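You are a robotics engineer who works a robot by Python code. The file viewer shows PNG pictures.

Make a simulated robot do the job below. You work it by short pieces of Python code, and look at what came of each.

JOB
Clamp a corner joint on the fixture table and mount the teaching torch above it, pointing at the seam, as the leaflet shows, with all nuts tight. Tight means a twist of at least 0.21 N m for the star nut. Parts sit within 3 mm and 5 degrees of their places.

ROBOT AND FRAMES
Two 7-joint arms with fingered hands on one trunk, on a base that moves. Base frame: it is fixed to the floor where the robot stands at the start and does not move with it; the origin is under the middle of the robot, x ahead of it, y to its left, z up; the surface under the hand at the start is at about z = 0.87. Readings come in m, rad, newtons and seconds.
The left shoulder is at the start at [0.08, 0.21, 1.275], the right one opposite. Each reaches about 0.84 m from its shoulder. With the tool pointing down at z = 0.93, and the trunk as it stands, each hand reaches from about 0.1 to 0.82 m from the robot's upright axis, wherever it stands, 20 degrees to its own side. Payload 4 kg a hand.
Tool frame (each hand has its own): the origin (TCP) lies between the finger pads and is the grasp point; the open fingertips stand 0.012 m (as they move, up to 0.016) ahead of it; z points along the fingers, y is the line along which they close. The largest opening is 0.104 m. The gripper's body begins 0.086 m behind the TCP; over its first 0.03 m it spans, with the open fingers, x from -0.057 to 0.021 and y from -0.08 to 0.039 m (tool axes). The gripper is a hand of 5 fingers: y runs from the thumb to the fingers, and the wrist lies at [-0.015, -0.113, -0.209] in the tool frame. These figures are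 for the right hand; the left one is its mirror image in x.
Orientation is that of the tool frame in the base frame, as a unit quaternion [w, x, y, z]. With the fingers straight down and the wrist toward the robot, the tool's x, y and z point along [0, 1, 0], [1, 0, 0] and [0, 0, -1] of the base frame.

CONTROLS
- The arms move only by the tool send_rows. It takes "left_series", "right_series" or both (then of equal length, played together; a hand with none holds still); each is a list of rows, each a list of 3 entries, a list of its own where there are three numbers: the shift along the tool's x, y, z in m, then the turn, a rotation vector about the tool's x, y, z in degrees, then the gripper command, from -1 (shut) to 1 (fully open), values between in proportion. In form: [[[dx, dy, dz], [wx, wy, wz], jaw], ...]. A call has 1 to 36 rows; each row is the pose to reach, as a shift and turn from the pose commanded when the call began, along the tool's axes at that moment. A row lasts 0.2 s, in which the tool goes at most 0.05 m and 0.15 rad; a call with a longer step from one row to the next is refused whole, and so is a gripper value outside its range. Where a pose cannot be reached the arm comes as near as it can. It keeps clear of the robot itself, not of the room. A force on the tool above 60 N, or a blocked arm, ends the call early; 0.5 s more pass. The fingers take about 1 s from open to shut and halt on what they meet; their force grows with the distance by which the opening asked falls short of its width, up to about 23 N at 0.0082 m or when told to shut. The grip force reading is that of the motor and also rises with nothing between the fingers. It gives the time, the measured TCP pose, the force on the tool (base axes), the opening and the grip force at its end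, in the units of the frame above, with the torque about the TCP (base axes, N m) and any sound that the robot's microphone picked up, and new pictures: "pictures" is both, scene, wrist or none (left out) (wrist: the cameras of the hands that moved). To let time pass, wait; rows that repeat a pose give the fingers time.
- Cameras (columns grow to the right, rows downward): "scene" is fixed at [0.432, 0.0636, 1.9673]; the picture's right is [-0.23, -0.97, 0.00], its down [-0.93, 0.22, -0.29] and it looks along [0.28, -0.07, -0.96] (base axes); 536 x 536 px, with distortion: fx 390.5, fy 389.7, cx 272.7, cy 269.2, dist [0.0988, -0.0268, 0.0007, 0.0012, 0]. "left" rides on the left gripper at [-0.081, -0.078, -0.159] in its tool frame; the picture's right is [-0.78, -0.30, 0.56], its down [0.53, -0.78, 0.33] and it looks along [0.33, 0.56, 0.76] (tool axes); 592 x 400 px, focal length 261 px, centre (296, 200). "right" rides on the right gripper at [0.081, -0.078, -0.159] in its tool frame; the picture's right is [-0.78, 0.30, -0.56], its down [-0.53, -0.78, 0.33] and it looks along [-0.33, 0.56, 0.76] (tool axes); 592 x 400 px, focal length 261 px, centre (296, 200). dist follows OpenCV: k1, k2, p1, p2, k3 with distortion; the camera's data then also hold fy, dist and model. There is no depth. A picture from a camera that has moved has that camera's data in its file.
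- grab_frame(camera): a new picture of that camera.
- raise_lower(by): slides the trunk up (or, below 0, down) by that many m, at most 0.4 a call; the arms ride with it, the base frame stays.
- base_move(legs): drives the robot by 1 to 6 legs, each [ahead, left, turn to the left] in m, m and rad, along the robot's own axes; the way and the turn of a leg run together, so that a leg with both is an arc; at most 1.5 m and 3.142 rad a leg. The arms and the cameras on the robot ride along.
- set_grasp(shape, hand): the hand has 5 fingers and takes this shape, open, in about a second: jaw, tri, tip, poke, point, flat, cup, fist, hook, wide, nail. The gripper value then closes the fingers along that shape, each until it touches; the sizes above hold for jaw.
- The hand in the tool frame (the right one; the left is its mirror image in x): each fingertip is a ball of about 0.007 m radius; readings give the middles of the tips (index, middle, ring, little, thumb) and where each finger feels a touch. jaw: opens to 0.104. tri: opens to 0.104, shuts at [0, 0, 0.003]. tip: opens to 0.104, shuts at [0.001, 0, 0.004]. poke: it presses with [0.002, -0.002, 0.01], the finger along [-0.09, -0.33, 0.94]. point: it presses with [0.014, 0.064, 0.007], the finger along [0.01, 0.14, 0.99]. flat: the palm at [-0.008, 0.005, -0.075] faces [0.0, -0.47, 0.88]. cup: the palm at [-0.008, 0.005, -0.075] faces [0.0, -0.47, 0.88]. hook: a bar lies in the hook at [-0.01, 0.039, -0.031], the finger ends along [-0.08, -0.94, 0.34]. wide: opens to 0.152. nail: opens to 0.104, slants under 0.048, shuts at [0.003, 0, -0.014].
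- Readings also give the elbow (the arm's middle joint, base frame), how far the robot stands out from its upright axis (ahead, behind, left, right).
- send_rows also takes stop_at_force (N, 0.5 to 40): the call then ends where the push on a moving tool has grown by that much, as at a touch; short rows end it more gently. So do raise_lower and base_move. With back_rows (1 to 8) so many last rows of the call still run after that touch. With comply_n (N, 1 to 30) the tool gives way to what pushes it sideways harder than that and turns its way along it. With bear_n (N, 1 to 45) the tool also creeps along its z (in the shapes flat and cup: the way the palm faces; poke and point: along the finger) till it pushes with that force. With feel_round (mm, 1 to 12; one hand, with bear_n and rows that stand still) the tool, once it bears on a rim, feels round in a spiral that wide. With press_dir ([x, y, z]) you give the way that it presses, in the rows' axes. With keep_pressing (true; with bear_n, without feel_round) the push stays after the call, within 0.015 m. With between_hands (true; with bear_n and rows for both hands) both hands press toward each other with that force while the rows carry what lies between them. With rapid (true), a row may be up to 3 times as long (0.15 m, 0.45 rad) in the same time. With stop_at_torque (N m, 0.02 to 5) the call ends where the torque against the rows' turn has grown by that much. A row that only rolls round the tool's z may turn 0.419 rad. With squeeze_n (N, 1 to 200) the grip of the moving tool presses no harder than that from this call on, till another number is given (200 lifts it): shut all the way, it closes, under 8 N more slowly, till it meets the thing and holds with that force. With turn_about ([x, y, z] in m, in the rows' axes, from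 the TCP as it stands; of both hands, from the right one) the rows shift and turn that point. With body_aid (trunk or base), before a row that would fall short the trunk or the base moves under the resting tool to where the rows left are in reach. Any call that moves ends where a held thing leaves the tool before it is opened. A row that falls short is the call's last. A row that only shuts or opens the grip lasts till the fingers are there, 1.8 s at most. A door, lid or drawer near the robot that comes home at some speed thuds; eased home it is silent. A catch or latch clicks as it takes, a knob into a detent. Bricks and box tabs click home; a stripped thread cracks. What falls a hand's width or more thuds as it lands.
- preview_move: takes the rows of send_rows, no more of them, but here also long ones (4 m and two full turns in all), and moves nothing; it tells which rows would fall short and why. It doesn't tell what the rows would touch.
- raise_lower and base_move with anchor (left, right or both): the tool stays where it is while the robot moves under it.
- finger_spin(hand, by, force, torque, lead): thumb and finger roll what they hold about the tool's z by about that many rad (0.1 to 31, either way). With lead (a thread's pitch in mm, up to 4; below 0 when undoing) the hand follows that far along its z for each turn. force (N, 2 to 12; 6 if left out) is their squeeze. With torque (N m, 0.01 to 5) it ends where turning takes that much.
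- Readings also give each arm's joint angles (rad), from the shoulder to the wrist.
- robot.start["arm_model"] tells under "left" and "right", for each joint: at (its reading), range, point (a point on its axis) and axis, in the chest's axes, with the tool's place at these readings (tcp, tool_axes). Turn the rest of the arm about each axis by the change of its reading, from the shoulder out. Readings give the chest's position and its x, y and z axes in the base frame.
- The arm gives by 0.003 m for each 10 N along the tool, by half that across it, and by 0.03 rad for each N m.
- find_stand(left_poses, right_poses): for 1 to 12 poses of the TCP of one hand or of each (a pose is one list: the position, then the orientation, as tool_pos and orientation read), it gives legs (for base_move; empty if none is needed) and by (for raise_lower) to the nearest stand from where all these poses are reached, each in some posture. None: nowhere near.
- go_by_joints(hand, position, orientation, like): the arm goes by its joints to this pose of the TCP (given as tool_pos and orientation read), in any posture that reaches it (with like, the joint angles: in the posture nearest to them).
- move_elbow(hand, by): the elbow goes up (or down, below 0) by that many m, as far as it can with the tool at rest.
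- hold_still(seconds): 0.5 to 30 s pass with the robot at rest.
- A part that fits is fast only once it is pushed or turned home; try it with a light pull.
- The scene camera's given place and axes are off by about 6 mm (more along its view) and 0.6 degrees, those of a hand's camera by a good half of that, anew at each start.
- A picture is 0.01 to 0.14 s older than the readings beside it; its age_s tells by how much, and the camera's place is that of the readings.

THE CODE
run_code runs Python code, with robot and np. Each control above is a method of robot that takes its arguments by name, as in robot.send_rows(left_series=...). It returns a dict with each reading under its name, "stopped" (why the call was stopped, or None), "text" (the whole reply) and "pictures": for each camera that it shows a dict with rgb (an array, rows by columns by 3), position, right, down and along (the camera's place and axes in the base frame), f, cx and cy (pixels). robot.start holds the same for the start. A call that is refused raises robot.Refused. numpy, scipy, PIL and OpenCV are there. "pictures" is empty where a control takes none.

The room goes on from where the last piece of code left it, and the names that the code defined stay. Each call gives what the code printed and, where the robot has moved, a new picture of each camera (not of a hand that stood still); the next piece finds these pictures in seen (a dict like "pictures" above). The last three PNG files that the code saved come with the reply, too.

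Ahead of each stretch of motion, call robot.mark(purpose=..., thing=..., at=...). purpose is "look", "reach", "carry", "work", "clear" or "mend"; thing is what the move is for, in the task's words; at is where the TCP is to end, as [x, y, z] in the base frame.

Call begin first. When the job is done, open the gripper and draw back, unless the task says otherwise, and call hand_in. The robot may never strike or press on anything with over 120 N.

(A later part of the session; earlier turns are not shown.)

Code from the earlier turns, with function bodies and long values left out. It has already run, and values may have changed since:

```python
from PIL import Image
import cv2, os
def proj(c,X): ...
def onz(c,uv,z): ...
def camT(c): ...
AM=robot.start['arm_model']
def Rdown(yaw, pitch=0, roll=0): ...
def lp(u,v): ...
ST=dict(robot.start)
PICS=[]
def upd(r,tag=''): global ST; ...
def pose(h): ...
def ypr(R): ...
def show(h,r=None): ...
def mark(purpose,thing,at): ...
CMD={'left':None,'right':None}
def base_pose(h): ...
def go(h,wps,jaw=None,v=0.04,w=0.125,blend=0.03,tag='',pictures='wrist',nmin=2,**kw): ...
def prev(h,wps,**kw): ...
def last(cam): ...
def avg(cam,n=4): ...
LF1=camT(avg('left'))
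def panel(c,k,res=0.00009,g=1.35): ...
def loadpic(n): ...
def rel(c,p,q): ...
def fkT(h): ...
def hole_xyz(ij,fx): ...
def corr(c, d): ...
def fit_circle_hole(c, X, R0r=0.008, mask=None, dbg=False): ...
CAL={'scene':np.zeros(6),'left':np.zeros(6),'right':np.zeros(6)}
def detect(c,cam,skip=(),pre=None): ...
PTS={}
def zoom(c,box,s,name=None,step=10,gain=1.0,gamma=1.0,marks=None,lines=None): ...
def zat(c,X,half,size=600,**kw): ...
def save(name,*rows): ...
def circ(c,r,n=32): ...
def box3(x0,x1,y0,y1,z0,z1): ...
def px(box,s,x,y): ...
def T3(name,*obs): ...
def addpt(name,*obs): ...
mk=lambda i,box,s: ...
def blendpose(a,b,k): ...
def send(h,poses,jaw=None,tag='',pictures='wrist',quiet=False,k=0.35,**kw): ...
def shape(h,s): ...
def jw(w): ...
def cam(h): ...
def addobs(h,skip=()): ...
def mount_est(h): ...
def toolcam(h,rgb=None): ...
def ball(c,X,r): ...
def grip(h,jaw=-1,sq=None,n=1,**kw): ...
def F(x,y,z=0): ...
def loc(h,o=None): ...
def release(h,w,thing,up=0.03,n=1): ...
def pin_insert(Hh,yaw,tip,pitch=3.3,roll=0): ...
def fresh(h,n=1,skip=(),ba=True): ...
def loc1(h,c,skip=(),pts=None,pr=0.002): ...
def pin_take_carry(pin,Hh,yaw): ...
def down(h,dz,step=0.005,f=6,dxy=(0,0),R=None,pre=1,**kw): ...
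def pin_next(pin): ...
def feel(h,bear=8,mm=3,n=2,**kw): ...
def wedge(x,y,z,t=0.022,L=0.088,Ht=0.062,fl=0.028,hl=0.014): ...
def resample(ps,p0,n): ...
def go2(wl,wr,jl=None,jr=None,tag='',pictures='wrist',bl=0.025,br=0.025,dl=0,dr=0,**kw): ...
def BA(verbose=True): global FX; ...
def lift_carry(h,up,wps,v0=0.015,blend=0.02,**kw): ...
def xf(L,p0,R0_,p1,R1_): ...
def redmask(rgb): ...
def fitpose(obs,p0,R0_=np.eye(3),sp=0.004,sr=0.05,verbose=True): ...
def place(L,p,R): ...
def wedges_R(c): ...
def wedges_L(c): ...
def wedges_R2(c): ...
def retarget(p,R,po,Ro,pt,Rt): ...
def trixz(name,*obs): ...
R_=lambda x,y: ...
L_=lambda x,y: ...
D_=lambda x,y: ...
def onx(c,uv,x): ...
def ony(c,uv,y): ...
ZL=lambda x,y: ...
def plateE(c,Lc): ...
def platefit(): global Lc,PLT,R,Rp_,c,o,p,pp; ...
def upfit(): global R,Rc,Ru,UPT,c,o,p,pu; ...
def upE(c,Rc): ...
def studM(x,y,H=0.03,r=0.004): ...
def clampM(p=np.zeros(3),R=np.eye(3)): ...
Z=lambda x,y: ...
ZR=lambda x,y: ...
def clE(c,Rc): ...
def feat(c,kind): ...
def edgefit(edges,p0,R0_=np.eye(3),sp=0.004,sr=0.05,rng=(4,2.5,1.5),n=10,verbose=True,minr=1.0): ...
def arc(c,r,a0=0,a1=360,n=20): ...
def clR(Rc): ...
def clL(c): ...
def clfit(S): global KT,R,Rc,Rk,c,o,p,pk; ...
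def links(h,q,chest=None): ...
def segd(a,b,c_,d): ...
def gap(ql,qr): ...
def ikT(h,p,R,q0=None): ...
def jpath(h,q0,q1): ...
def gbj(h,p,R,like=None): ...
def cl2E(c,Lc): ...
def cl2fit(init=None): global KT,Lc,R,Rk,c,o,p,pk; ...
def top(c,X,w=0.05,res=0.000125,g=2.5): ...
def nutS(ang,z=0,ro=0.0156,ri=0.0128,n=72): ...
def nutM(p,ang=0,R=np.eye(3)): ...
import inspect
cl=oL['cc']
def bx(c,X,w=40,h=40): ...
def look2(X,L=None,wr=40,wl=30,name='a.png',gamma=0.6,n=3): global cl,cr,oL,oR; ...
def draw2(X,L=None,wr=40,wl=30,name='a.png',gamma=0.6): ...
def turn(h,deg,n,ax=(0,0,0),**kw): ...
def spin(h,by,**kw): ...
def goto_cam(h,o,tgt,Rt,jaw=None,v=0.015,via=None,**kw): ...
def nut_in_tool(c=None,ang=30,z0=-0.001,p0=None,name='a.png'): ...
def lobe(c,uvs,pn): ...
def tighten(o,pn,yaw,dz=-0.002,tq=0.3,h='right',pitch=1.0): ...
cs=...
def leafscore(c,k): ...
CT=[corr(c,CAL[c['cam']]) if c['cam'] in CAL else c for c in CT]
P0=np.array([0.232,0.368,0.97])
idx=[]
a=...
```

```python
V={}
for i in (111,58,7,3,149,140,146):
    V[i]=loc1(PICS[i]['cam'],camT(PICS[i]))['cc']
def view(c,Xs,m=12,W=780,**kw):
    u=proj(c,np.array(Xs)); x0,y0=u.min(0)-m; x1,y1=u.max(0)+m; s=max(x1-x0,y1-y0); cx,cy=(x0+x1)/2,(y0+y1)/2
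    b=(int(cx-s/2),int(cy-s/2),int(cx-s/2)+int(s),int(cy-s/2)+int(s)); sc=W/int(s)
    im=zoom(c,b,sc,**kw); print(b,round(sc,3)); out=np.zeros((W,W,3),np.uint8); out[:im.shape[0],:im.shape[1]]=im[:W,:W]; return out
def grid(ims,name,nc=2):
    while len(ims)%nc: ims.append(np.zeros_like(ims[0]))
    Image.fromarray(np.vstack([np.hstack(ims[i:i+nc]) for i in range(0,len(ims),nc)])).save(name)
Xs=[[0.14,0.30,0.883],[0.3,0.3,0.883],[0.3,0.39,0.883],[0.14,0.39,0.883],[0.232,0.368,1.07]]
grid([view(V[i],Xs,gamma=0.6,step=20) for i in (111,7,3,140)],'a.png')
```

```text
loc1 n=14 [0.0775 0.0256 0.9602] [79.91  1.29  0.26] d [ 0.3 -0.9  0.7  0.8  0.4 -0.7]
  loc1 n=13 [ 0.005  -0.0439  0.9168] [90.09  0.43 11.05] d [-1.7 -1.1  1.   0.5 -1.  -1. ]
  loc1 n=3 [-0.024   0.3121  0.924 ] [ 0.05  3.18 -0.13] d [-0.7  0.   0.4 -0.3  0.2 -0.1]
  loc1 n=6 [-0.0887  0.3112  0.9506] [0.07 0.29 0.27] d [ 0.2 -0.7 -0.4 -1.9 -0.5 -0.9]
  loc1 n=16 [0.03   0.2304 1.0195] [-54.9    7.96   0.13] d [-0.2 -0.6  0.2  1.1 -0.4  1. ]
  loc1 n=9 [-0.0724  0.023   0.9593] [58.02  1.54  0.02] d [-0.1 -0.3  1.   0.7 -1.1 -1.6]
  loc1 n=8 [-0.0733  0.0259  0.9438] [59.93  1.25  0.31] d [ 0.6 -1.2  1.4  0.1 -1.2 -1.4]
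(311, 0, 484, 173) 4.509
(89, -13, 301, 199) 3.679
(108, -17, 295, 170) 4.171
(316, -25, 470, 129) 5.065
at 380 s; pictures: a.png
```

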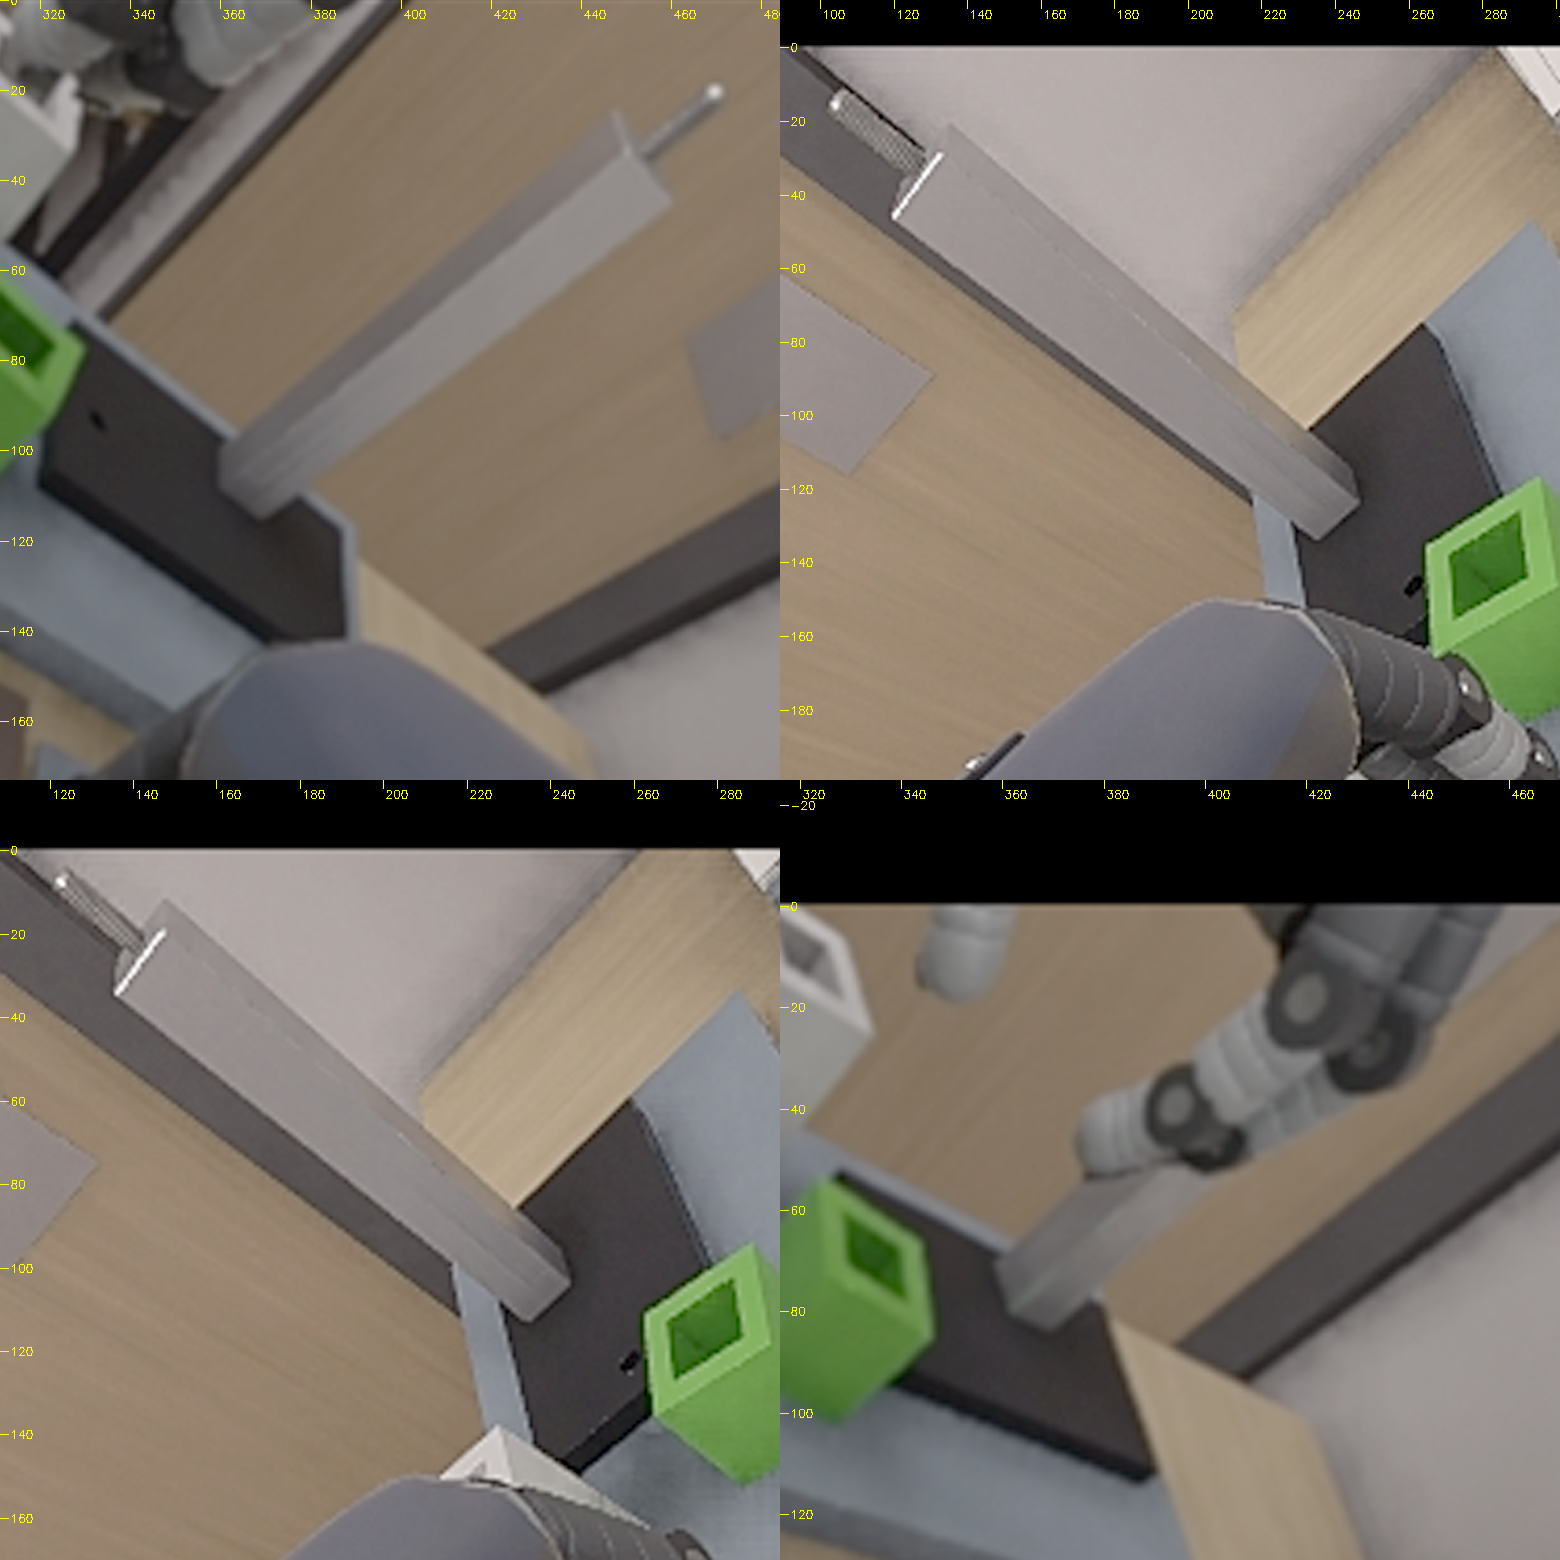

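```python
A=T3('top -x-y',(V[111],(449.6,33.3)),(V[7],(133.0,28.6)),(V[3],(147.6,18.5)))
B=T3('top -x+y',(V[111],(447.4,24.8)),(V[7],(119.4,46.3)),(V[3],(135.6,34.5)))
C=T3('top +x-y',(V[111],(460,44.8)),(V[7],(135.2,20.4)),(V[3],(148,11.5)))
D=T3('stud',(V[111],(470,20.2)),(V[7],(104.8,13.6)),(V[3],(123.8,7.2)))
E=T3('hole',(V[111],(332.5,93.1)),(V[7],(261.3,146.3)),(V[3],(259,122.5)),(V[149],(262.5,358.5)))
G=T3('bot -x-y',(V[111],(359.8,106.9)),(V[7],(246.7,123.7)),(V[3],(244.9,103.4)))
for uv in [(319.9,104.2),(327.6,70.7),(386,117.5)]: print(onz(V[111],uv,E[2]))
def postM(p,R=np.eye(3),hw=0.0125,H=0.16,T=0.012):
    return place(box3(-hw,hw,-hw,hw,0,H)+box3(-0.092,0.068,-0.062,0.022,-T,0)+[circ([-0.075,-0.025,0],0.0045),circ([0,0,H+0.029],0.004)],p,R)
pp=np.array([(A[0]+C[0])/2,(A[1]+B[1])/2,E[2]]); print(pp)
Lm=postM(pp,H=A[2]-E[2])
Xb=[[0.14,0.30,0.883],[0.3,0.3,0.883],[0.3,0.39,0.883],[0.14,0.39,0.883]]
cs=CT[26]
grid([view(V[111],Xs,gamma=0.6,step=20,lines=Lm),view(V[7],Xs,gamma=0.6,step=20,lines=Lm),view(V[149],Xb,gamma=0.6,step=20,lines=Lm),view(cs,Xs,gamma=0.6,step=20,lines=Lm)],'a.png')
```

```text
top -x-y [0.2189 0.3564 1.0455] [[0.1, -0.1], [-0.1, -0.4], [0.2, 0.4]]
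top -x+y [0.2211 0.3821 1.0452] [[0.0, -0.0], [-0.0, -0.1], [0.1, 0.2]]
top +x-y [0.244  0.3574 1.0454] [[-0.2, 0.2], [-0.2, -0.2], [-0.1, -0.0]]
stud [0.2301 0.368  1.0672] [[-0.4, 0.3], [-0.1, 0.3], [-0.4, -0.6]]
hole [0.1564 0.3443 0.8825] [[0.2, -0.1], [0.0, 0.0], [0.2, 0.2], [-0.1, -0.1]]
bot -x-y [0.2172 0.356  0.8851] [[-0.1, 0.0], [-0.2, -0.2], [0.1, 0.1]]
[0.1343 0.2978 0.8825]
[0.1403 0.3906 0.8825]
[0.2925 0.388  0.8825]
[0.2315 0.3693 0.8825]
(311, 0, 484, 173) 4.509
(89, -13, 301, 199) 3.679
(168, 284, 302, 418) 5.821
(135, 127, 227, 219) 8.478
at 380 s; pictures: a.png
```

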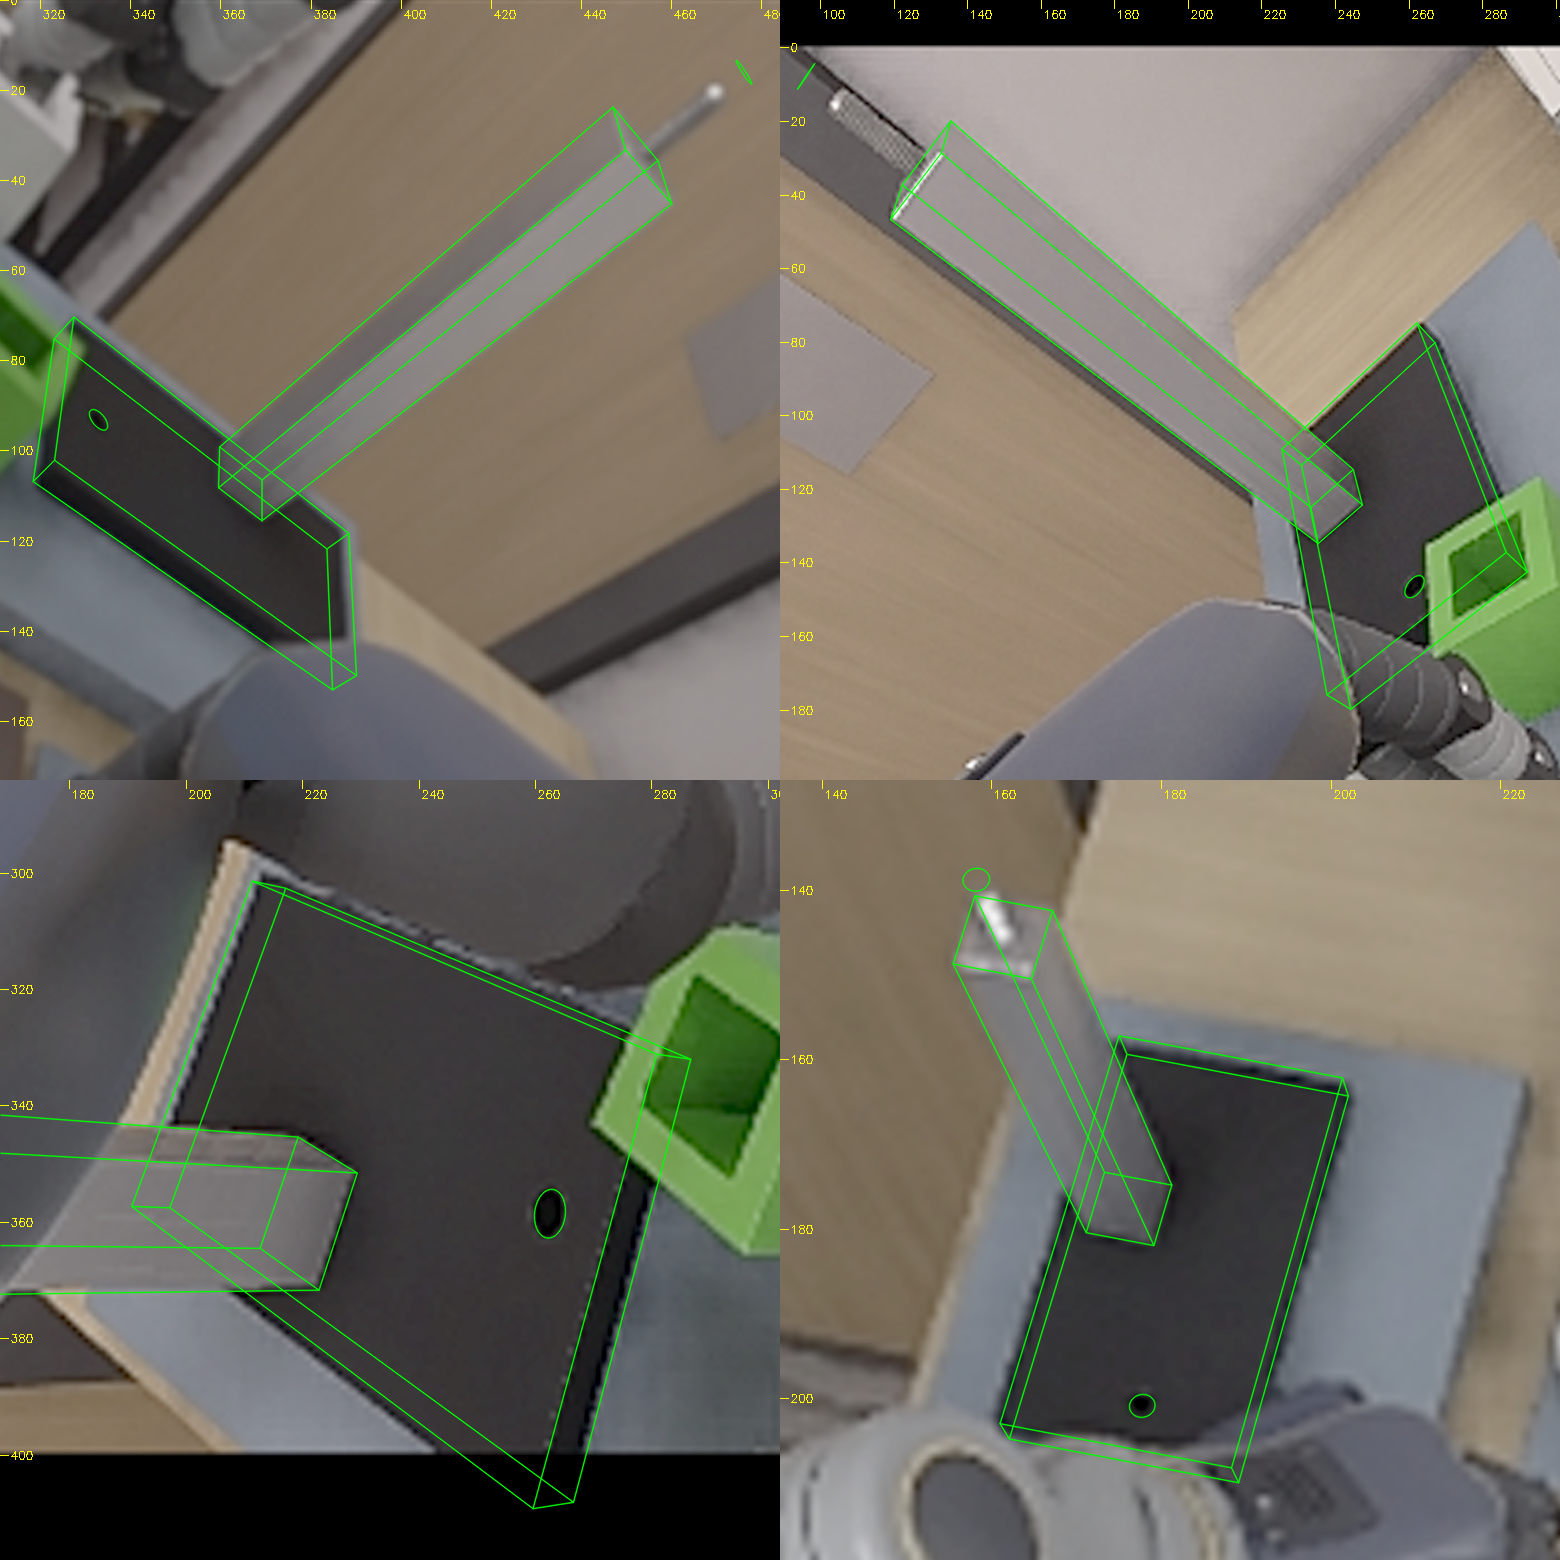

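```python
for j in robot.start['arm_model']['left']['joints'] if 'joints' in robot.start['arm_model']['left'] else robot.start['arm_model']['left']: print(j if not isinstance(j,dict) else j['range'])
POST0=np.array([0.2315,0.3693,0.8825]); POST1=F(0,0.15,0.011); print(POST1)
```

```text
at
range
point
axis
slides
tcp
tool_axes
[0.0021 0.1498 0.9174]
at 380 s; pictures: none, as the robot has not moved
```

```python
print(np.round(AM['left']['range'],2).tolist()); print(np.round(AM['right']['range'],2).tolist())
def ikm(h,p,R,up=0.0,seeds=None):
    best=None; lo,hi=np.array(AM[h]['range']).T; rs=np.random.RandomState(0)
    S=[np.array(ST[h+'_joint angles'])]+[np.array(ST[h+'_joint angles'])+rs.randn(7)*0.4 for _ in range(4)] if seeds is None else seeds
    for s in S:
        q,ep,er,el=ikT(h,np.array(p)-[0,0,up],R,s); m=np.minimum(q-lo,hi-q).min()
        sc=ep*10+er-0.05*m
        if best is None or sc<best[0]: best=(sc,q,ep,er,el+[0,0,up],m)
    return best[1:]
def tell(nm,h,p,R,up):
    q,ep,er,el,m=ikm(h,p,R,up); print('%-22s up %.2f'%(nm,up),np.round(q,2),ep,er,'elbow',np.round(el,2),'margin %.2f'%m)
for up in (0.10,0.18):
    for yaw in (0,-90):
        tell('post pick %d'%yaw,'left',[0.2315,0.369,1.025],Rdown(yaw,3),up)
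        tell('post lift %d'%yaw,'left',[0.2,0.3,1.13],Rdown(yaw,3),up)
        tell('post put %d'%yaw,'left',[0.002,0.15,1.06],Rdown(yaw,3),up)
        tell('sleeve pick %d'%yaw,'left',[0.073,0.384,0.925],Rdown(yaw,3),up)
        tell('sleeve over %d'%yaw,'left',[0.002,0.15,1.18],Rdown(yaw,3),up)
        tell('arm pick %d'%yaw,'left',[0.21,0.14,0.88],Rdown(yaw,3),up)
    tell('nutC','right',[0.129,-0.368,0.89],Rdown(18,1.5),up); tell('nutC','right',[0.129,-0.368,0.89],Rdown(78,1.5),up)
    tell('nutD','right',[0.064,-0.40,0.89],Rdown(75,1.5),up)
    tell('base nut','right',[-0.073,0.125,0.94],Rdown(75,1.5),up)
    tell('top nut','right',[0.002,0.15,1.13],Rdown(75,1.5),up)
```

```text
[[-1.87, 1.87], [-1.15, 2.16], [-2.57, 2.57], [0.03, 2.57], [-2.86, 2.86], [-2.01, 2.01], [-3.0, 3.0]]
[[-1.87, 1.87], [-1.15, 2.16], [-2.57, 2.57], [0.03, 2.57], [-2.86, 2.86], [-2.01, 2.01], [-3.0, 3.0]]
post pick 0            up 0.10 [ 0.45  0.85 -0.19  0.89  0.36 -1.06 -0.33] 0.0 0.0 elbow [-0.17  0.3   1.16] margin 0.85
post lift 0            up 0.10 [ 0.78  1.1  -1.03  1.29  0.75 -1.21  0.28] 0.0 0.0 elbow [-0.19  0.41  1.23] margin 0.79
post put 0             up 0.10 [ 0.8   0.21 -1.07  2.07 -0.03 -1.51  0.32] 0.0 0.0 elbow [-0.34  0.26  1.08] margin 0.50
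sleeve pick 0          up 0.10 [ 0.88  0.32 -0.44  1.36  0.46 -1.02 -0.52] 0.0 0.0 elbow [-0.32  0.28  1.08] margin 0.98
sleeve over 0          up 0.10 [ 0.88  1.37 -1.42  2.16  0.82 -1.55  1.18] 0.0 0.0 elbow [-0.19  0.45  1.31] margin 0.41
arm pick 0             up 0.10 [-0.12  0.61  0.01  0.77 -0.12 -0.7   0.18] 0.0 0.0 elbow [-0.21  0.19  1.12] margin 0.74
post pick -90          up 0.10 [ 0.75  1.13 -0.96  0.73  1.45 -1.48 -1.71] 0.089 0.234 elbow [-0.18  0.4   1.24] margin 0.53
post lift -90          up 0.10 [ 0.42  1.42 -0.59  0.22  1.26 -1.73 -1.79] 0.018 0.046 elbow [-0.1   0.34  1.31] margin 0.18
post put -90           up 0.10 [ 0.94  0.93 -1.29  1.54  1.53 -1.46 -1.1 ] 0.0 0.0 elbow [-0.24  0.41  1.19] margin 0.55
sleeve pick -90        up 0.10 [ 0.63  1.09 -0.66  0.14  1.2  -1.6  -2.21] 0.0 0.001 elbow [-0.16  0.37  1.22] margin 0.10
sleeve over -90        up 0.10 [ 0.89  1.21 -1.16  1.6   1.76 -1.55 -0.89] 0.0 0.0 elbow [-0.2   0.44  1.26] margin 0.46
arm pick -90           up 0.10 [ 0.25  0.93 -0.72  0.45  1.28 -1.19 -1.73] 0.055 0.133 elbow [-0.15  0.28  1.18] margin 0.41
nutC                   up 0.10 [ 0.71  0.58 -0.44  0.9   0.74 -0.95 -0.88] 0.0 0.0 elbow [-0.26 -0.31  1.11] margin 0.87
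nutC                   up 0.10 [ 0.55  0.98 -0.28  0.25  0.89 -1.41 -2.  ] 0.023 0.058 elbow [-0.17 -0.34  1.19] margin 0.22
nutD                   up 0.10 [ 0.72  0.96 -0.61  0.28  1.18 -1.45 -2.03] 0.0 0.0 elbow [-0.2  -0.38  1.19] margin 0.25
base nut               up 0.10 [ 0.09  0.42 -1.05  1.46  0.62 -1.05 -0.42] 0.0 0.0 elbow [-0.26 -0.24  1.1 ] margin 0.96
top nut                up 0.10 [-0.03  1.03 -0.99  1.41  1.01 -1.3  -0.17] 0.0 0.0 elbow [-0.12 -0.22  1.21] margin 0.71
post pick 0            up 0.18 [ 0.47  0.82 -0.3   0.68  0.46 -0.81 -0.38] 0.0 0.0 elbow [-0.18  0.31  1.24] margin 0.64
post lift 0            up 0.18 [ 0.76  0.91 -0.99  1.21  0.61 -1.07  0.2 ] 0.0 0.0 elbow [-0.21  0.38  1.26] margin 0.93
post put 0             up 0.18 [ 0.63 -0.06 -0.77  1.91 -0.14 -1.18  0.14] 0.0 0.0 elbow [-0.4   0.2   1.16] margin 0.65
sleeve pick 0          up 0.18 [ 0.79  0.31 -0.35  1.1   0.52 -0.79 -0.68] 0.0 0.0 elbow [-0.32  0.27  1.16] margin 1.06
sleeve over 0          up 0.18 [ 0.93  0.7  -1.4   2.12  0.29 -1.61  0.76] 0.0 0.0 elbow [-0.27  0.37  1.22] margin 0.40
arm pick 0             up 0.18 [-0.11  0.74  0.    0.3  -0.23 -0.35  0.31] 0.0 0.0 elbow [-0.18  0.19  1.22] margin 0.26
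post pick -90          up 0.18 [ 0.87  1.05 -1.24  0.87  1.55 -1.26 -1.7 ] 0.116 0.293 elbow [-0.21  0.42  1.3 ] margin 0.75
post lift -90          up 0.18 [ 0.5   1.21 -0.71  0.43  1.32 -1.61 -1.77] 0.033 0.087 elbow [-0.13  0.35  1.33] margin 0.40
post put -90           up 0.18 [ 0.94  0.75 -1.3   1.4   1.38 -1.41 -1.28] 0.0 0.0 elbow [-0.26  0.38  1.23] margin 0.60
sleeve pick -90        up 0.18 [ 0.74  0.89 -0.8   0.36  1.26 -1.45 -2.18] 0.032 0.082 elbow [-0.21  0.37  1.26] margin 0.33
sleeve over -90        up 0.18 [ 0.93  1.03 -1.27  1.58  1.61 -1.48 -1.03] 0.0 0.0 elbow [-0.23  0.42  1.29] margin 0.53
arm pick -90           up 0.18 [ 0.37  0.72 -0.8   0.69  1.18 -1.05 -1.68] 0.102 0.22 elbow [-0.2   0.29  1.22] margin 0.65
nutC                   up 0.18 [ 0.6   0.64 -0.35  0.52  0.9  -0.73 -1.15] 0.0 0.0 elbow [-0.24 -0.31  1.2 ] margin 0.49
nutC                   up 0.18 [ 0.74  0.73 -0.73  0.62  1.12 -1.24 -1.88] 0.07 0.166 elbow [-0.24 -0.35  1.22] margin 0.59
nutD                   up 0.18 [ 0.71  0.81 -0.43  0.33  0.98 -1.32 -2.1 ] 0.029 0.071 elbow [-0.22 -0.35  1.23] margin 0.29
base nut               up 0.18 [-0.02  0.34 -0.92  1.22  0.64 -0.84 -0.61] 0.0 0.0 elbow [-0.28 -0.23  1.17] margin 1.16
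top nut                up 0.18 [-0.07  0.81 -0.92  1.34  0.85 -1.21 -0.33] 0.0 0.0 elbow [-0.16 -0.21  1.24] margin 0.80
at 380 s; pictures: none, as the robot has not moved
```

```python
release('right',0.042,'star nut',up=0.08)
r=upd(robot.raise_lower(by=0.08)); CMD['left']=None; CMD['right']=None; show('left'); show('right'); print(ST['chest position'])
```

```text
t382.9 left p [0.0303 0.2318 1.0985] ypr [-55.    8.1   0.2] F [-0.3  0.3  0. ] M [ 0.    0.01 -0.02] w 0.0333 gf 0.0 q [ 1.08  0.74 -0.91  1.72  1.24 -1.55 -0.73] stop: None
t382.9 right p [-0.0728  0.0253  1.0262] ypr [32.8  1.2  0.6] F [-0.6  0.3  0.6] M [0.   0.01 0.  ] w 0.0429 gf 0.0 q [-0.14  0.14 -0.56  2.02 -0.01 -1.48  0.15] stop: None
[0.3397, 0.1549, 1.3549]
at 383 s; pictures: scene, right, left
```

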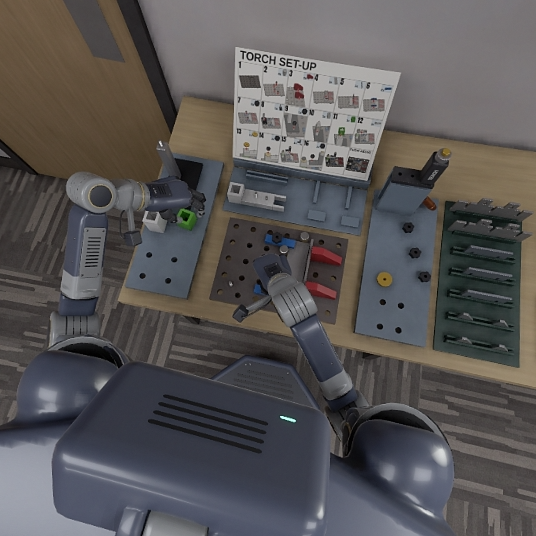

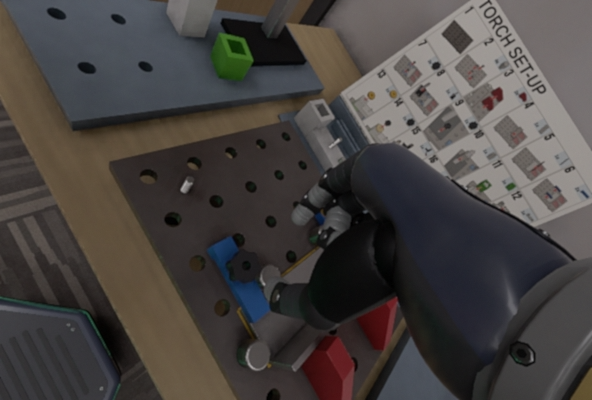

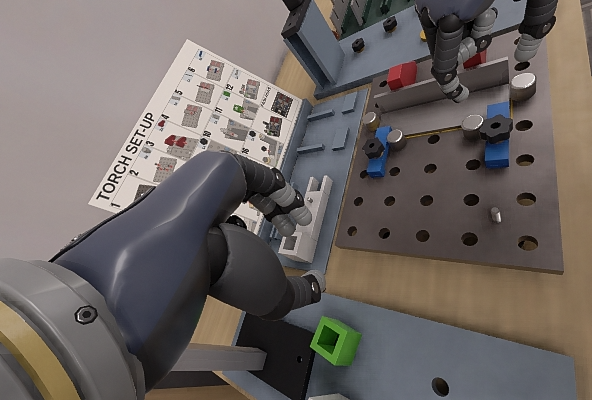

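```python
V['Lup']=loc1('left',camT(avg('left',4)))['cc']; V['Rup']=loc1('right',camT(avg('right',4)))['cc']
nc=np.array(PTS['nutC']); print(nc)
Rp=Rdown(0,3,0); Rn=Rdown(18,1.5,0)
hp=np.array([POST0[0],POST0[1]-0.001,1.098])
mark('reach','post',[hp[0],hp[1],1.022])
r=go2([(np.array([0.16,0.33,1.115]),Rdown(-15,4,0)),(hp+[0,0,0.012],Rp),(hp,Rp)],[(np.array([0.10,-0.31,1.01]),Rdown(20,1.5,0)),(np.array([nc[0],nc[1],0.955]),Rn),(np.array([nc[0],nc[1],0.918]),Rn)],jl=jw(0.05),jr=jw(0.042))
oR=loc1('right',camT(avg('right',3))); cr=oR['cc']; oL=loc1('left',camT(avg('left',3))); cl=oL['cc']
def postM(p,R=np.eye(3),hw=0.0125,H=0.163,T=0.012):
    return place(box3(-hw,hw,-hw,hw,0,H)+box3(-0.090,0.065,-0.065,0.020,-T,0)+[circ([-0.075,-0.025,0],0.0045),circ([0,0,H+0.023],0.004),circ([0,0,H],0.004)],p,R)
Xs=[[0.14,0.30,0.883],[0.3,0.3,0.883],[0.3,0.39,0.883],[0.14,0.39,0.883],[0.232,0.368,1.07]]
grid([view(cl,Xs,gamma=0.6,step=20,lines=postM(POST0)),view(cr,[nc],m=50,gamma=0.6,lines=nutM(nc,-12))],'a.png')
```

```text
loc1 n=17 [0.0296 0.231  1.0996] [-54.87   7.91   0.14] d [-0.4 -0.2  0.   0.  -0.4  0.3]
  loc1 n=11 [-0.0732  0.0254  1.0235] [32.81  1.14  0.63] d [-0.  -0.5  0.4  0.4 -0.6 -0.6]
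[ 0.1292 -0.3684  0.8924]
t387.0 left p [0.2333 0.368  1.1007] ypr [-0.2  2.9  0.3] F [-0.7  0.8 -0.8] M [ 0.    0.02 -0.01] w 0.048 gf 0.0 q [ 0.71  1.09 -0.78  1.01  0.73 -1.16 -0.03] stop: None
    left joints allow a turn about the tool's z of: [0.873, -1.745] | right joints allow a turn about the tool's z of: [2.443, -1.047]
    meas-cmd mm [ 1.8 -0.3  2.7]
t387.0 right p [ 0.1284 -0.3681  0.9175] ypr [17.6  1.6  0.1] F [-0.6 -0.2 -0.8] M [ 0.01  0.   -0.02] w 0.0429 gf 0.1 q [ 0.5   0.55 -0.03  1.08  0.52 -1.16 -0.89] stop: None
    left joints allow a turn about the tool's z of: [0.873, -1.745] | right joints allow a turn about the tool's z of: [2.443, -1.047]
    meas-cmd mm [-0.8  0.3 -0.5]
  loc1 n=0 [ 0.1269 -0.3682  0.9154] [17.79  1.65  0.14] d [0. 0. 0. 0. 0. 0.]
  loc1 n=0 [0.2329 0.3675 1.1008] [-0.06  3.05  0.3 ] d [0. 0. 0. 0. 0. 0.]
(309, 197, 503, 391) 4.021
(225, 201, 325, 301) 7.8
at 387 s; pictures: scene, right, left, a.png
```

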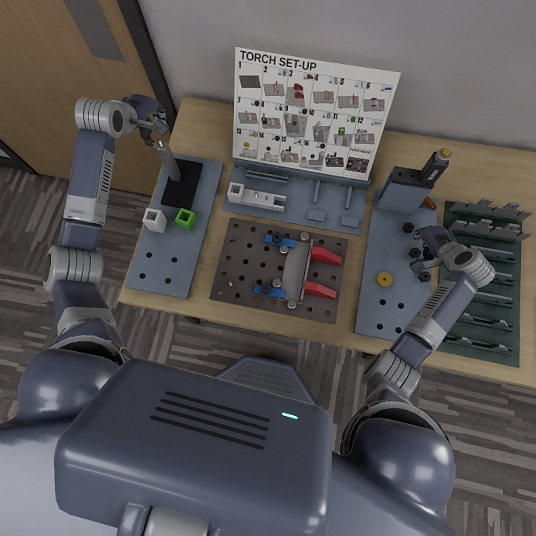

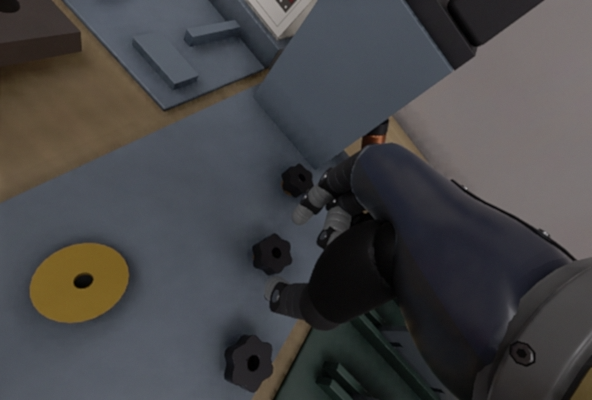

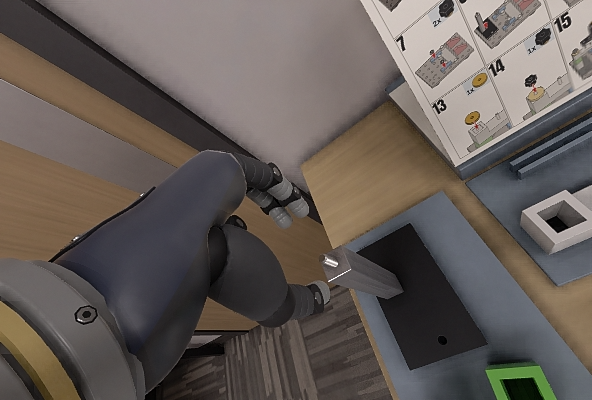

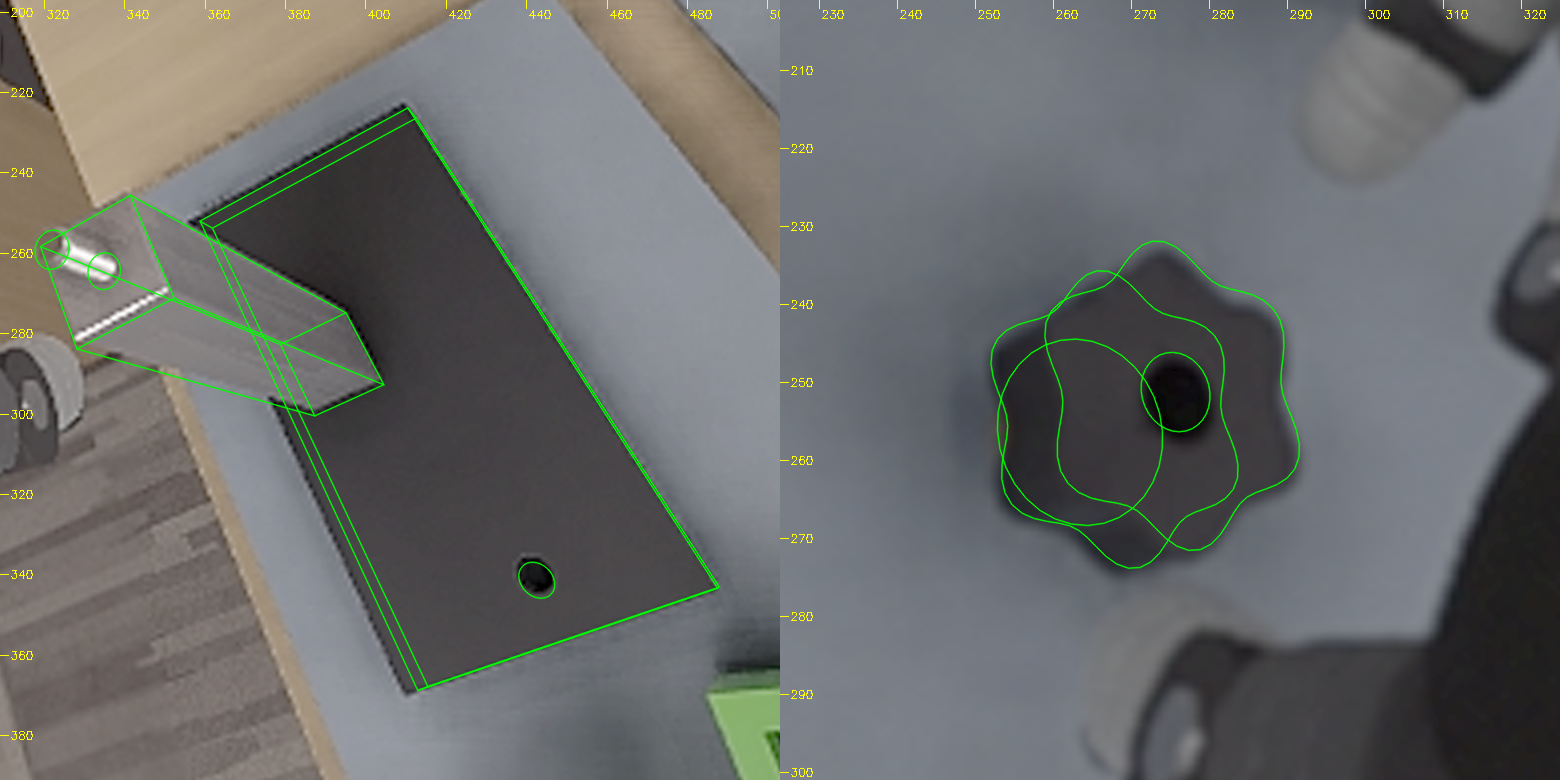

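```python
def postM(p,R=np.eye(3),hw=0.0125,H=0.163,T=0.012):
    return place(box3(-hw,hw,-hw,hw,0,H)+box3(-0.090,0.066,-0.065,0.023,-T,0)+[circ([-0.075,-0.025,0],0.0045),circ([0,0,H+0.023],0.004),circ([0,0,H],0.004)],p,R)
def rt(h,o,tgt,Rt):
    return retarget(*base_pose(h),*o['pose'],np.array(tgt,float),Rt)
pl,Rl=rt('left',oL,[0.2322,0.3685,1.022],Rp); pr,Rr=rt('right',oR,[0.1287,-0.3686,0.8905],Rn)
r=go2([(pl+[0,0,0.05],Rl),(pl,Rl)],[(pr+[0,0,0.013],Rr),(pr,Rr)],bl=0.01,br=0.006,pictures='none')
oR=loc1('right',camT(avg('right',3))); cr=oR['cc']; oL=loc1('left',camT(avg('left',3))); cl=oL['cc']
grid([view(cl,Xs,gamma=0.6,step=20,lines=postM(POST0)),view(cr,[nc],m=50,gamma=0.6,lines=nutM(nc,-12)+[circ(oR['pose'][0]+[0,0,0.002],0.002)])],'a.png')
```

```text
t388.3 left p [0.2308 0.3657 1.0199] ypr [-0.1  3.1 -0.2] F [-0.5 -0.2  0.2] M [ 0.    0.   -0.03] w 0.048 gf 0.0 q [ 0.71  0.97 -0.82  0.93  0.71 -0.99 -0.09] stop: None
    left joints allow a turn about the tool's z of: [0.873, -1.571] | right joints allow a turn about the tool's z of: [2.443, -0.873]
    meas-cmd mm [-0.7 -3.5 -0.2]
t388.3 right p [ 0.1298 -0.3693  0.893 ] ypr [17.6  1.6  0.1] F [ 0.1 -0.5 -0.4] M [ 0.    0.01 -0.01] w 0.0429 gf 0.0 q [ 0.5   0.55 -0.03  1.    0.54 -1.09 -0.94] stop: None
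    left joints allow a turn about the tool's z of: [0.873, -1.571] | right joints allow a turn about the tool's z of: [2.443, -0.873]
    meas-cmd mm [-0.9 -0.6  0.1]
  loc1 n=0 [ 0.1296 -0.368   0.8904] [17.76  1.65  0.19] d [0. 0. 0. 0. 0. 0.]
  loc1 n=0 [0.2303 0.3661 1.021 ] [-0.16  3.05 -0.1 ] d [0. 0. 0. 0. 0. 0.]
(240, 159, 496, 415) 3.047
(241, 196, 341, 296) 7.8
at 388 s; pictures: scene, right, left, a.png
```

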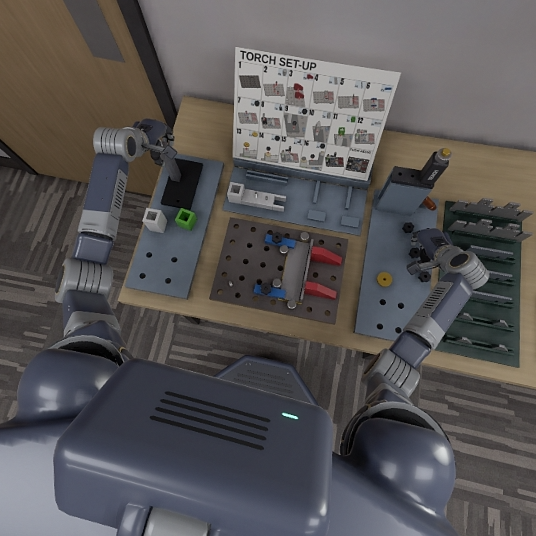

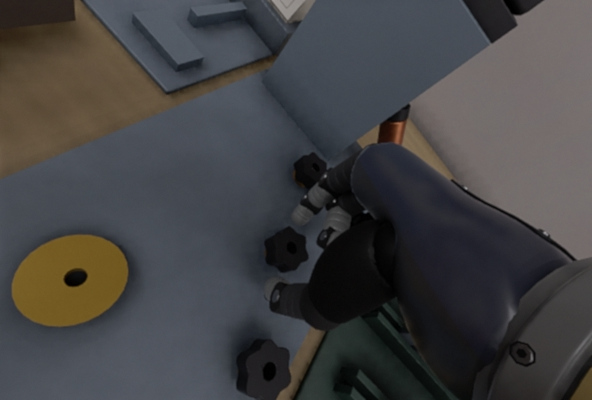

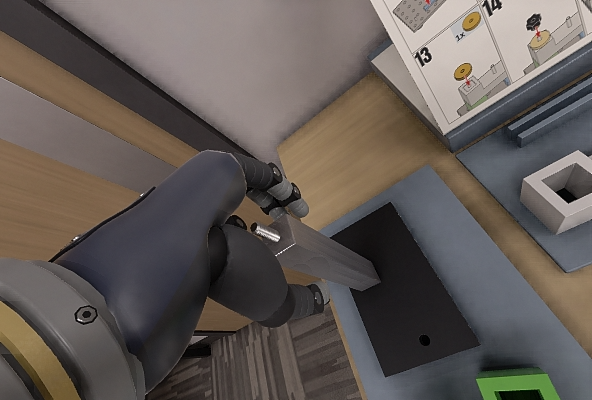

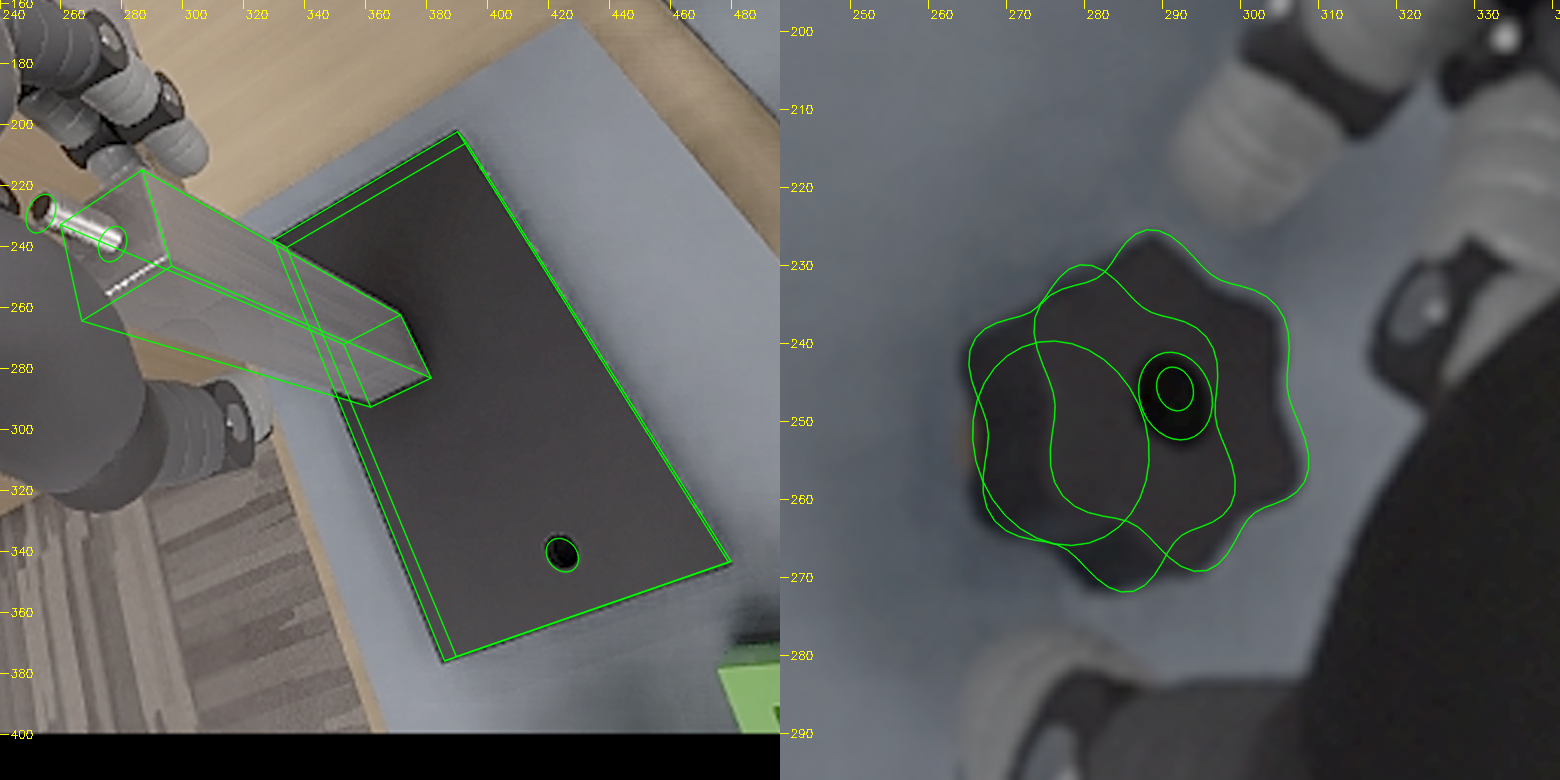

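```python
mark('reach','star nut',nc); r=grip('right',-1,sq=10,pictures='none')
mark('reach','post',[0.232,0.3683,1.021])
p,R=base_pose('left'); pm=pose('left')[0]; print(p-pm)
q=p+[0.0012,0.0015,0]
r=send('left',[(q,R),(q,R)],[jw(0.04),-1],squeeze_n=200,pictures='none'); print(ST['left_fingertips'])
oL=loc1('left',camT(avg('left',3))); cl=oL['cc']
grid([view(cl,Xs,gamma=0.6,step=20,lines=postM(POST0))],'a.png',1)
```

```text
t389.8 right p [ 0.1304 -0.3694  0.8926] ypr [17.6  1.6  0.1] F [-1.2 -0.3  0.8] M [-0.03  0.03  0.03] w 0.0253 gf 10.3 q [ 0.5   0.55 -0.03  0.99  0.54 -1.09 -0.94] stop: None
    left_mean force: [0.04, -0.13, -0.02] | right_mean force: [0.02, 0.11, 0.05] | right_touch: [[0.0011, 0.0143, 0.0035], -, -, -, [-0.0007, -0.0156, 0.0027]] | right joints allow a turn about the tool's z of: [2.443, -0.873]
    meas-cmd mm [-0.  -0.5 -0.3]  fk-cmd [-2.5  1.6  2. ]
    tips [[-0.0004, 0.0183, 0.0041], [-0.009, -0.0034, -0.0532], [-0.025, -0.0067, -0.0612], [-0.036, -0.0061, -0.0675], [-0.0003, -0.0215, 0.0028]]
[ 0.0004  0.     -0.0014]
t391.7 left p [0.2329 0.3685 1.0201] ypr [-0.1  3.  -0.2] F [ 2.  -0.3  0.3] M [0.   0.   0.02] w 0.0193 gf 22.9 q [ 0.7   0.97 -0.81  0.92  0.72 -0.98 -0.1 ] stop: None
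    left_touch: [[-0.0091, 0.0131, 0.0039], [0.0098, 0.0126, 0.0029], -, -, [-0.0005, -0.012, 0.0026]] | right_touch: [[-0.0001, 0.0136, 0.0042], -, -, -, [-0.0005, -0.0159, 0.0033]] | left joints allow a turn about the tool's z of: [0.873, -1.571]
    meas-cmd mm [ 0.5 -0.9  0. ]  fk-cmd [-2.6 -1.1  1.3]
[[-0.0091, 0.0171, 0.0041], [0.009, 0.0168, 0.004], [0.0255, -0.0073, -0.0598], [0.0353, -0.0077, -0.0654], [0.0, -0.0165, 0.0036]]
  loc1 n=0 [0.2332 0.3687 1.0199] [-0.11  3.03 -0.15] d [0. 0. 0. 0. 0. 0.]
(243, 159, 502, 418) 3.012
at 392 s; pictures: scene, right, left, a.png
```

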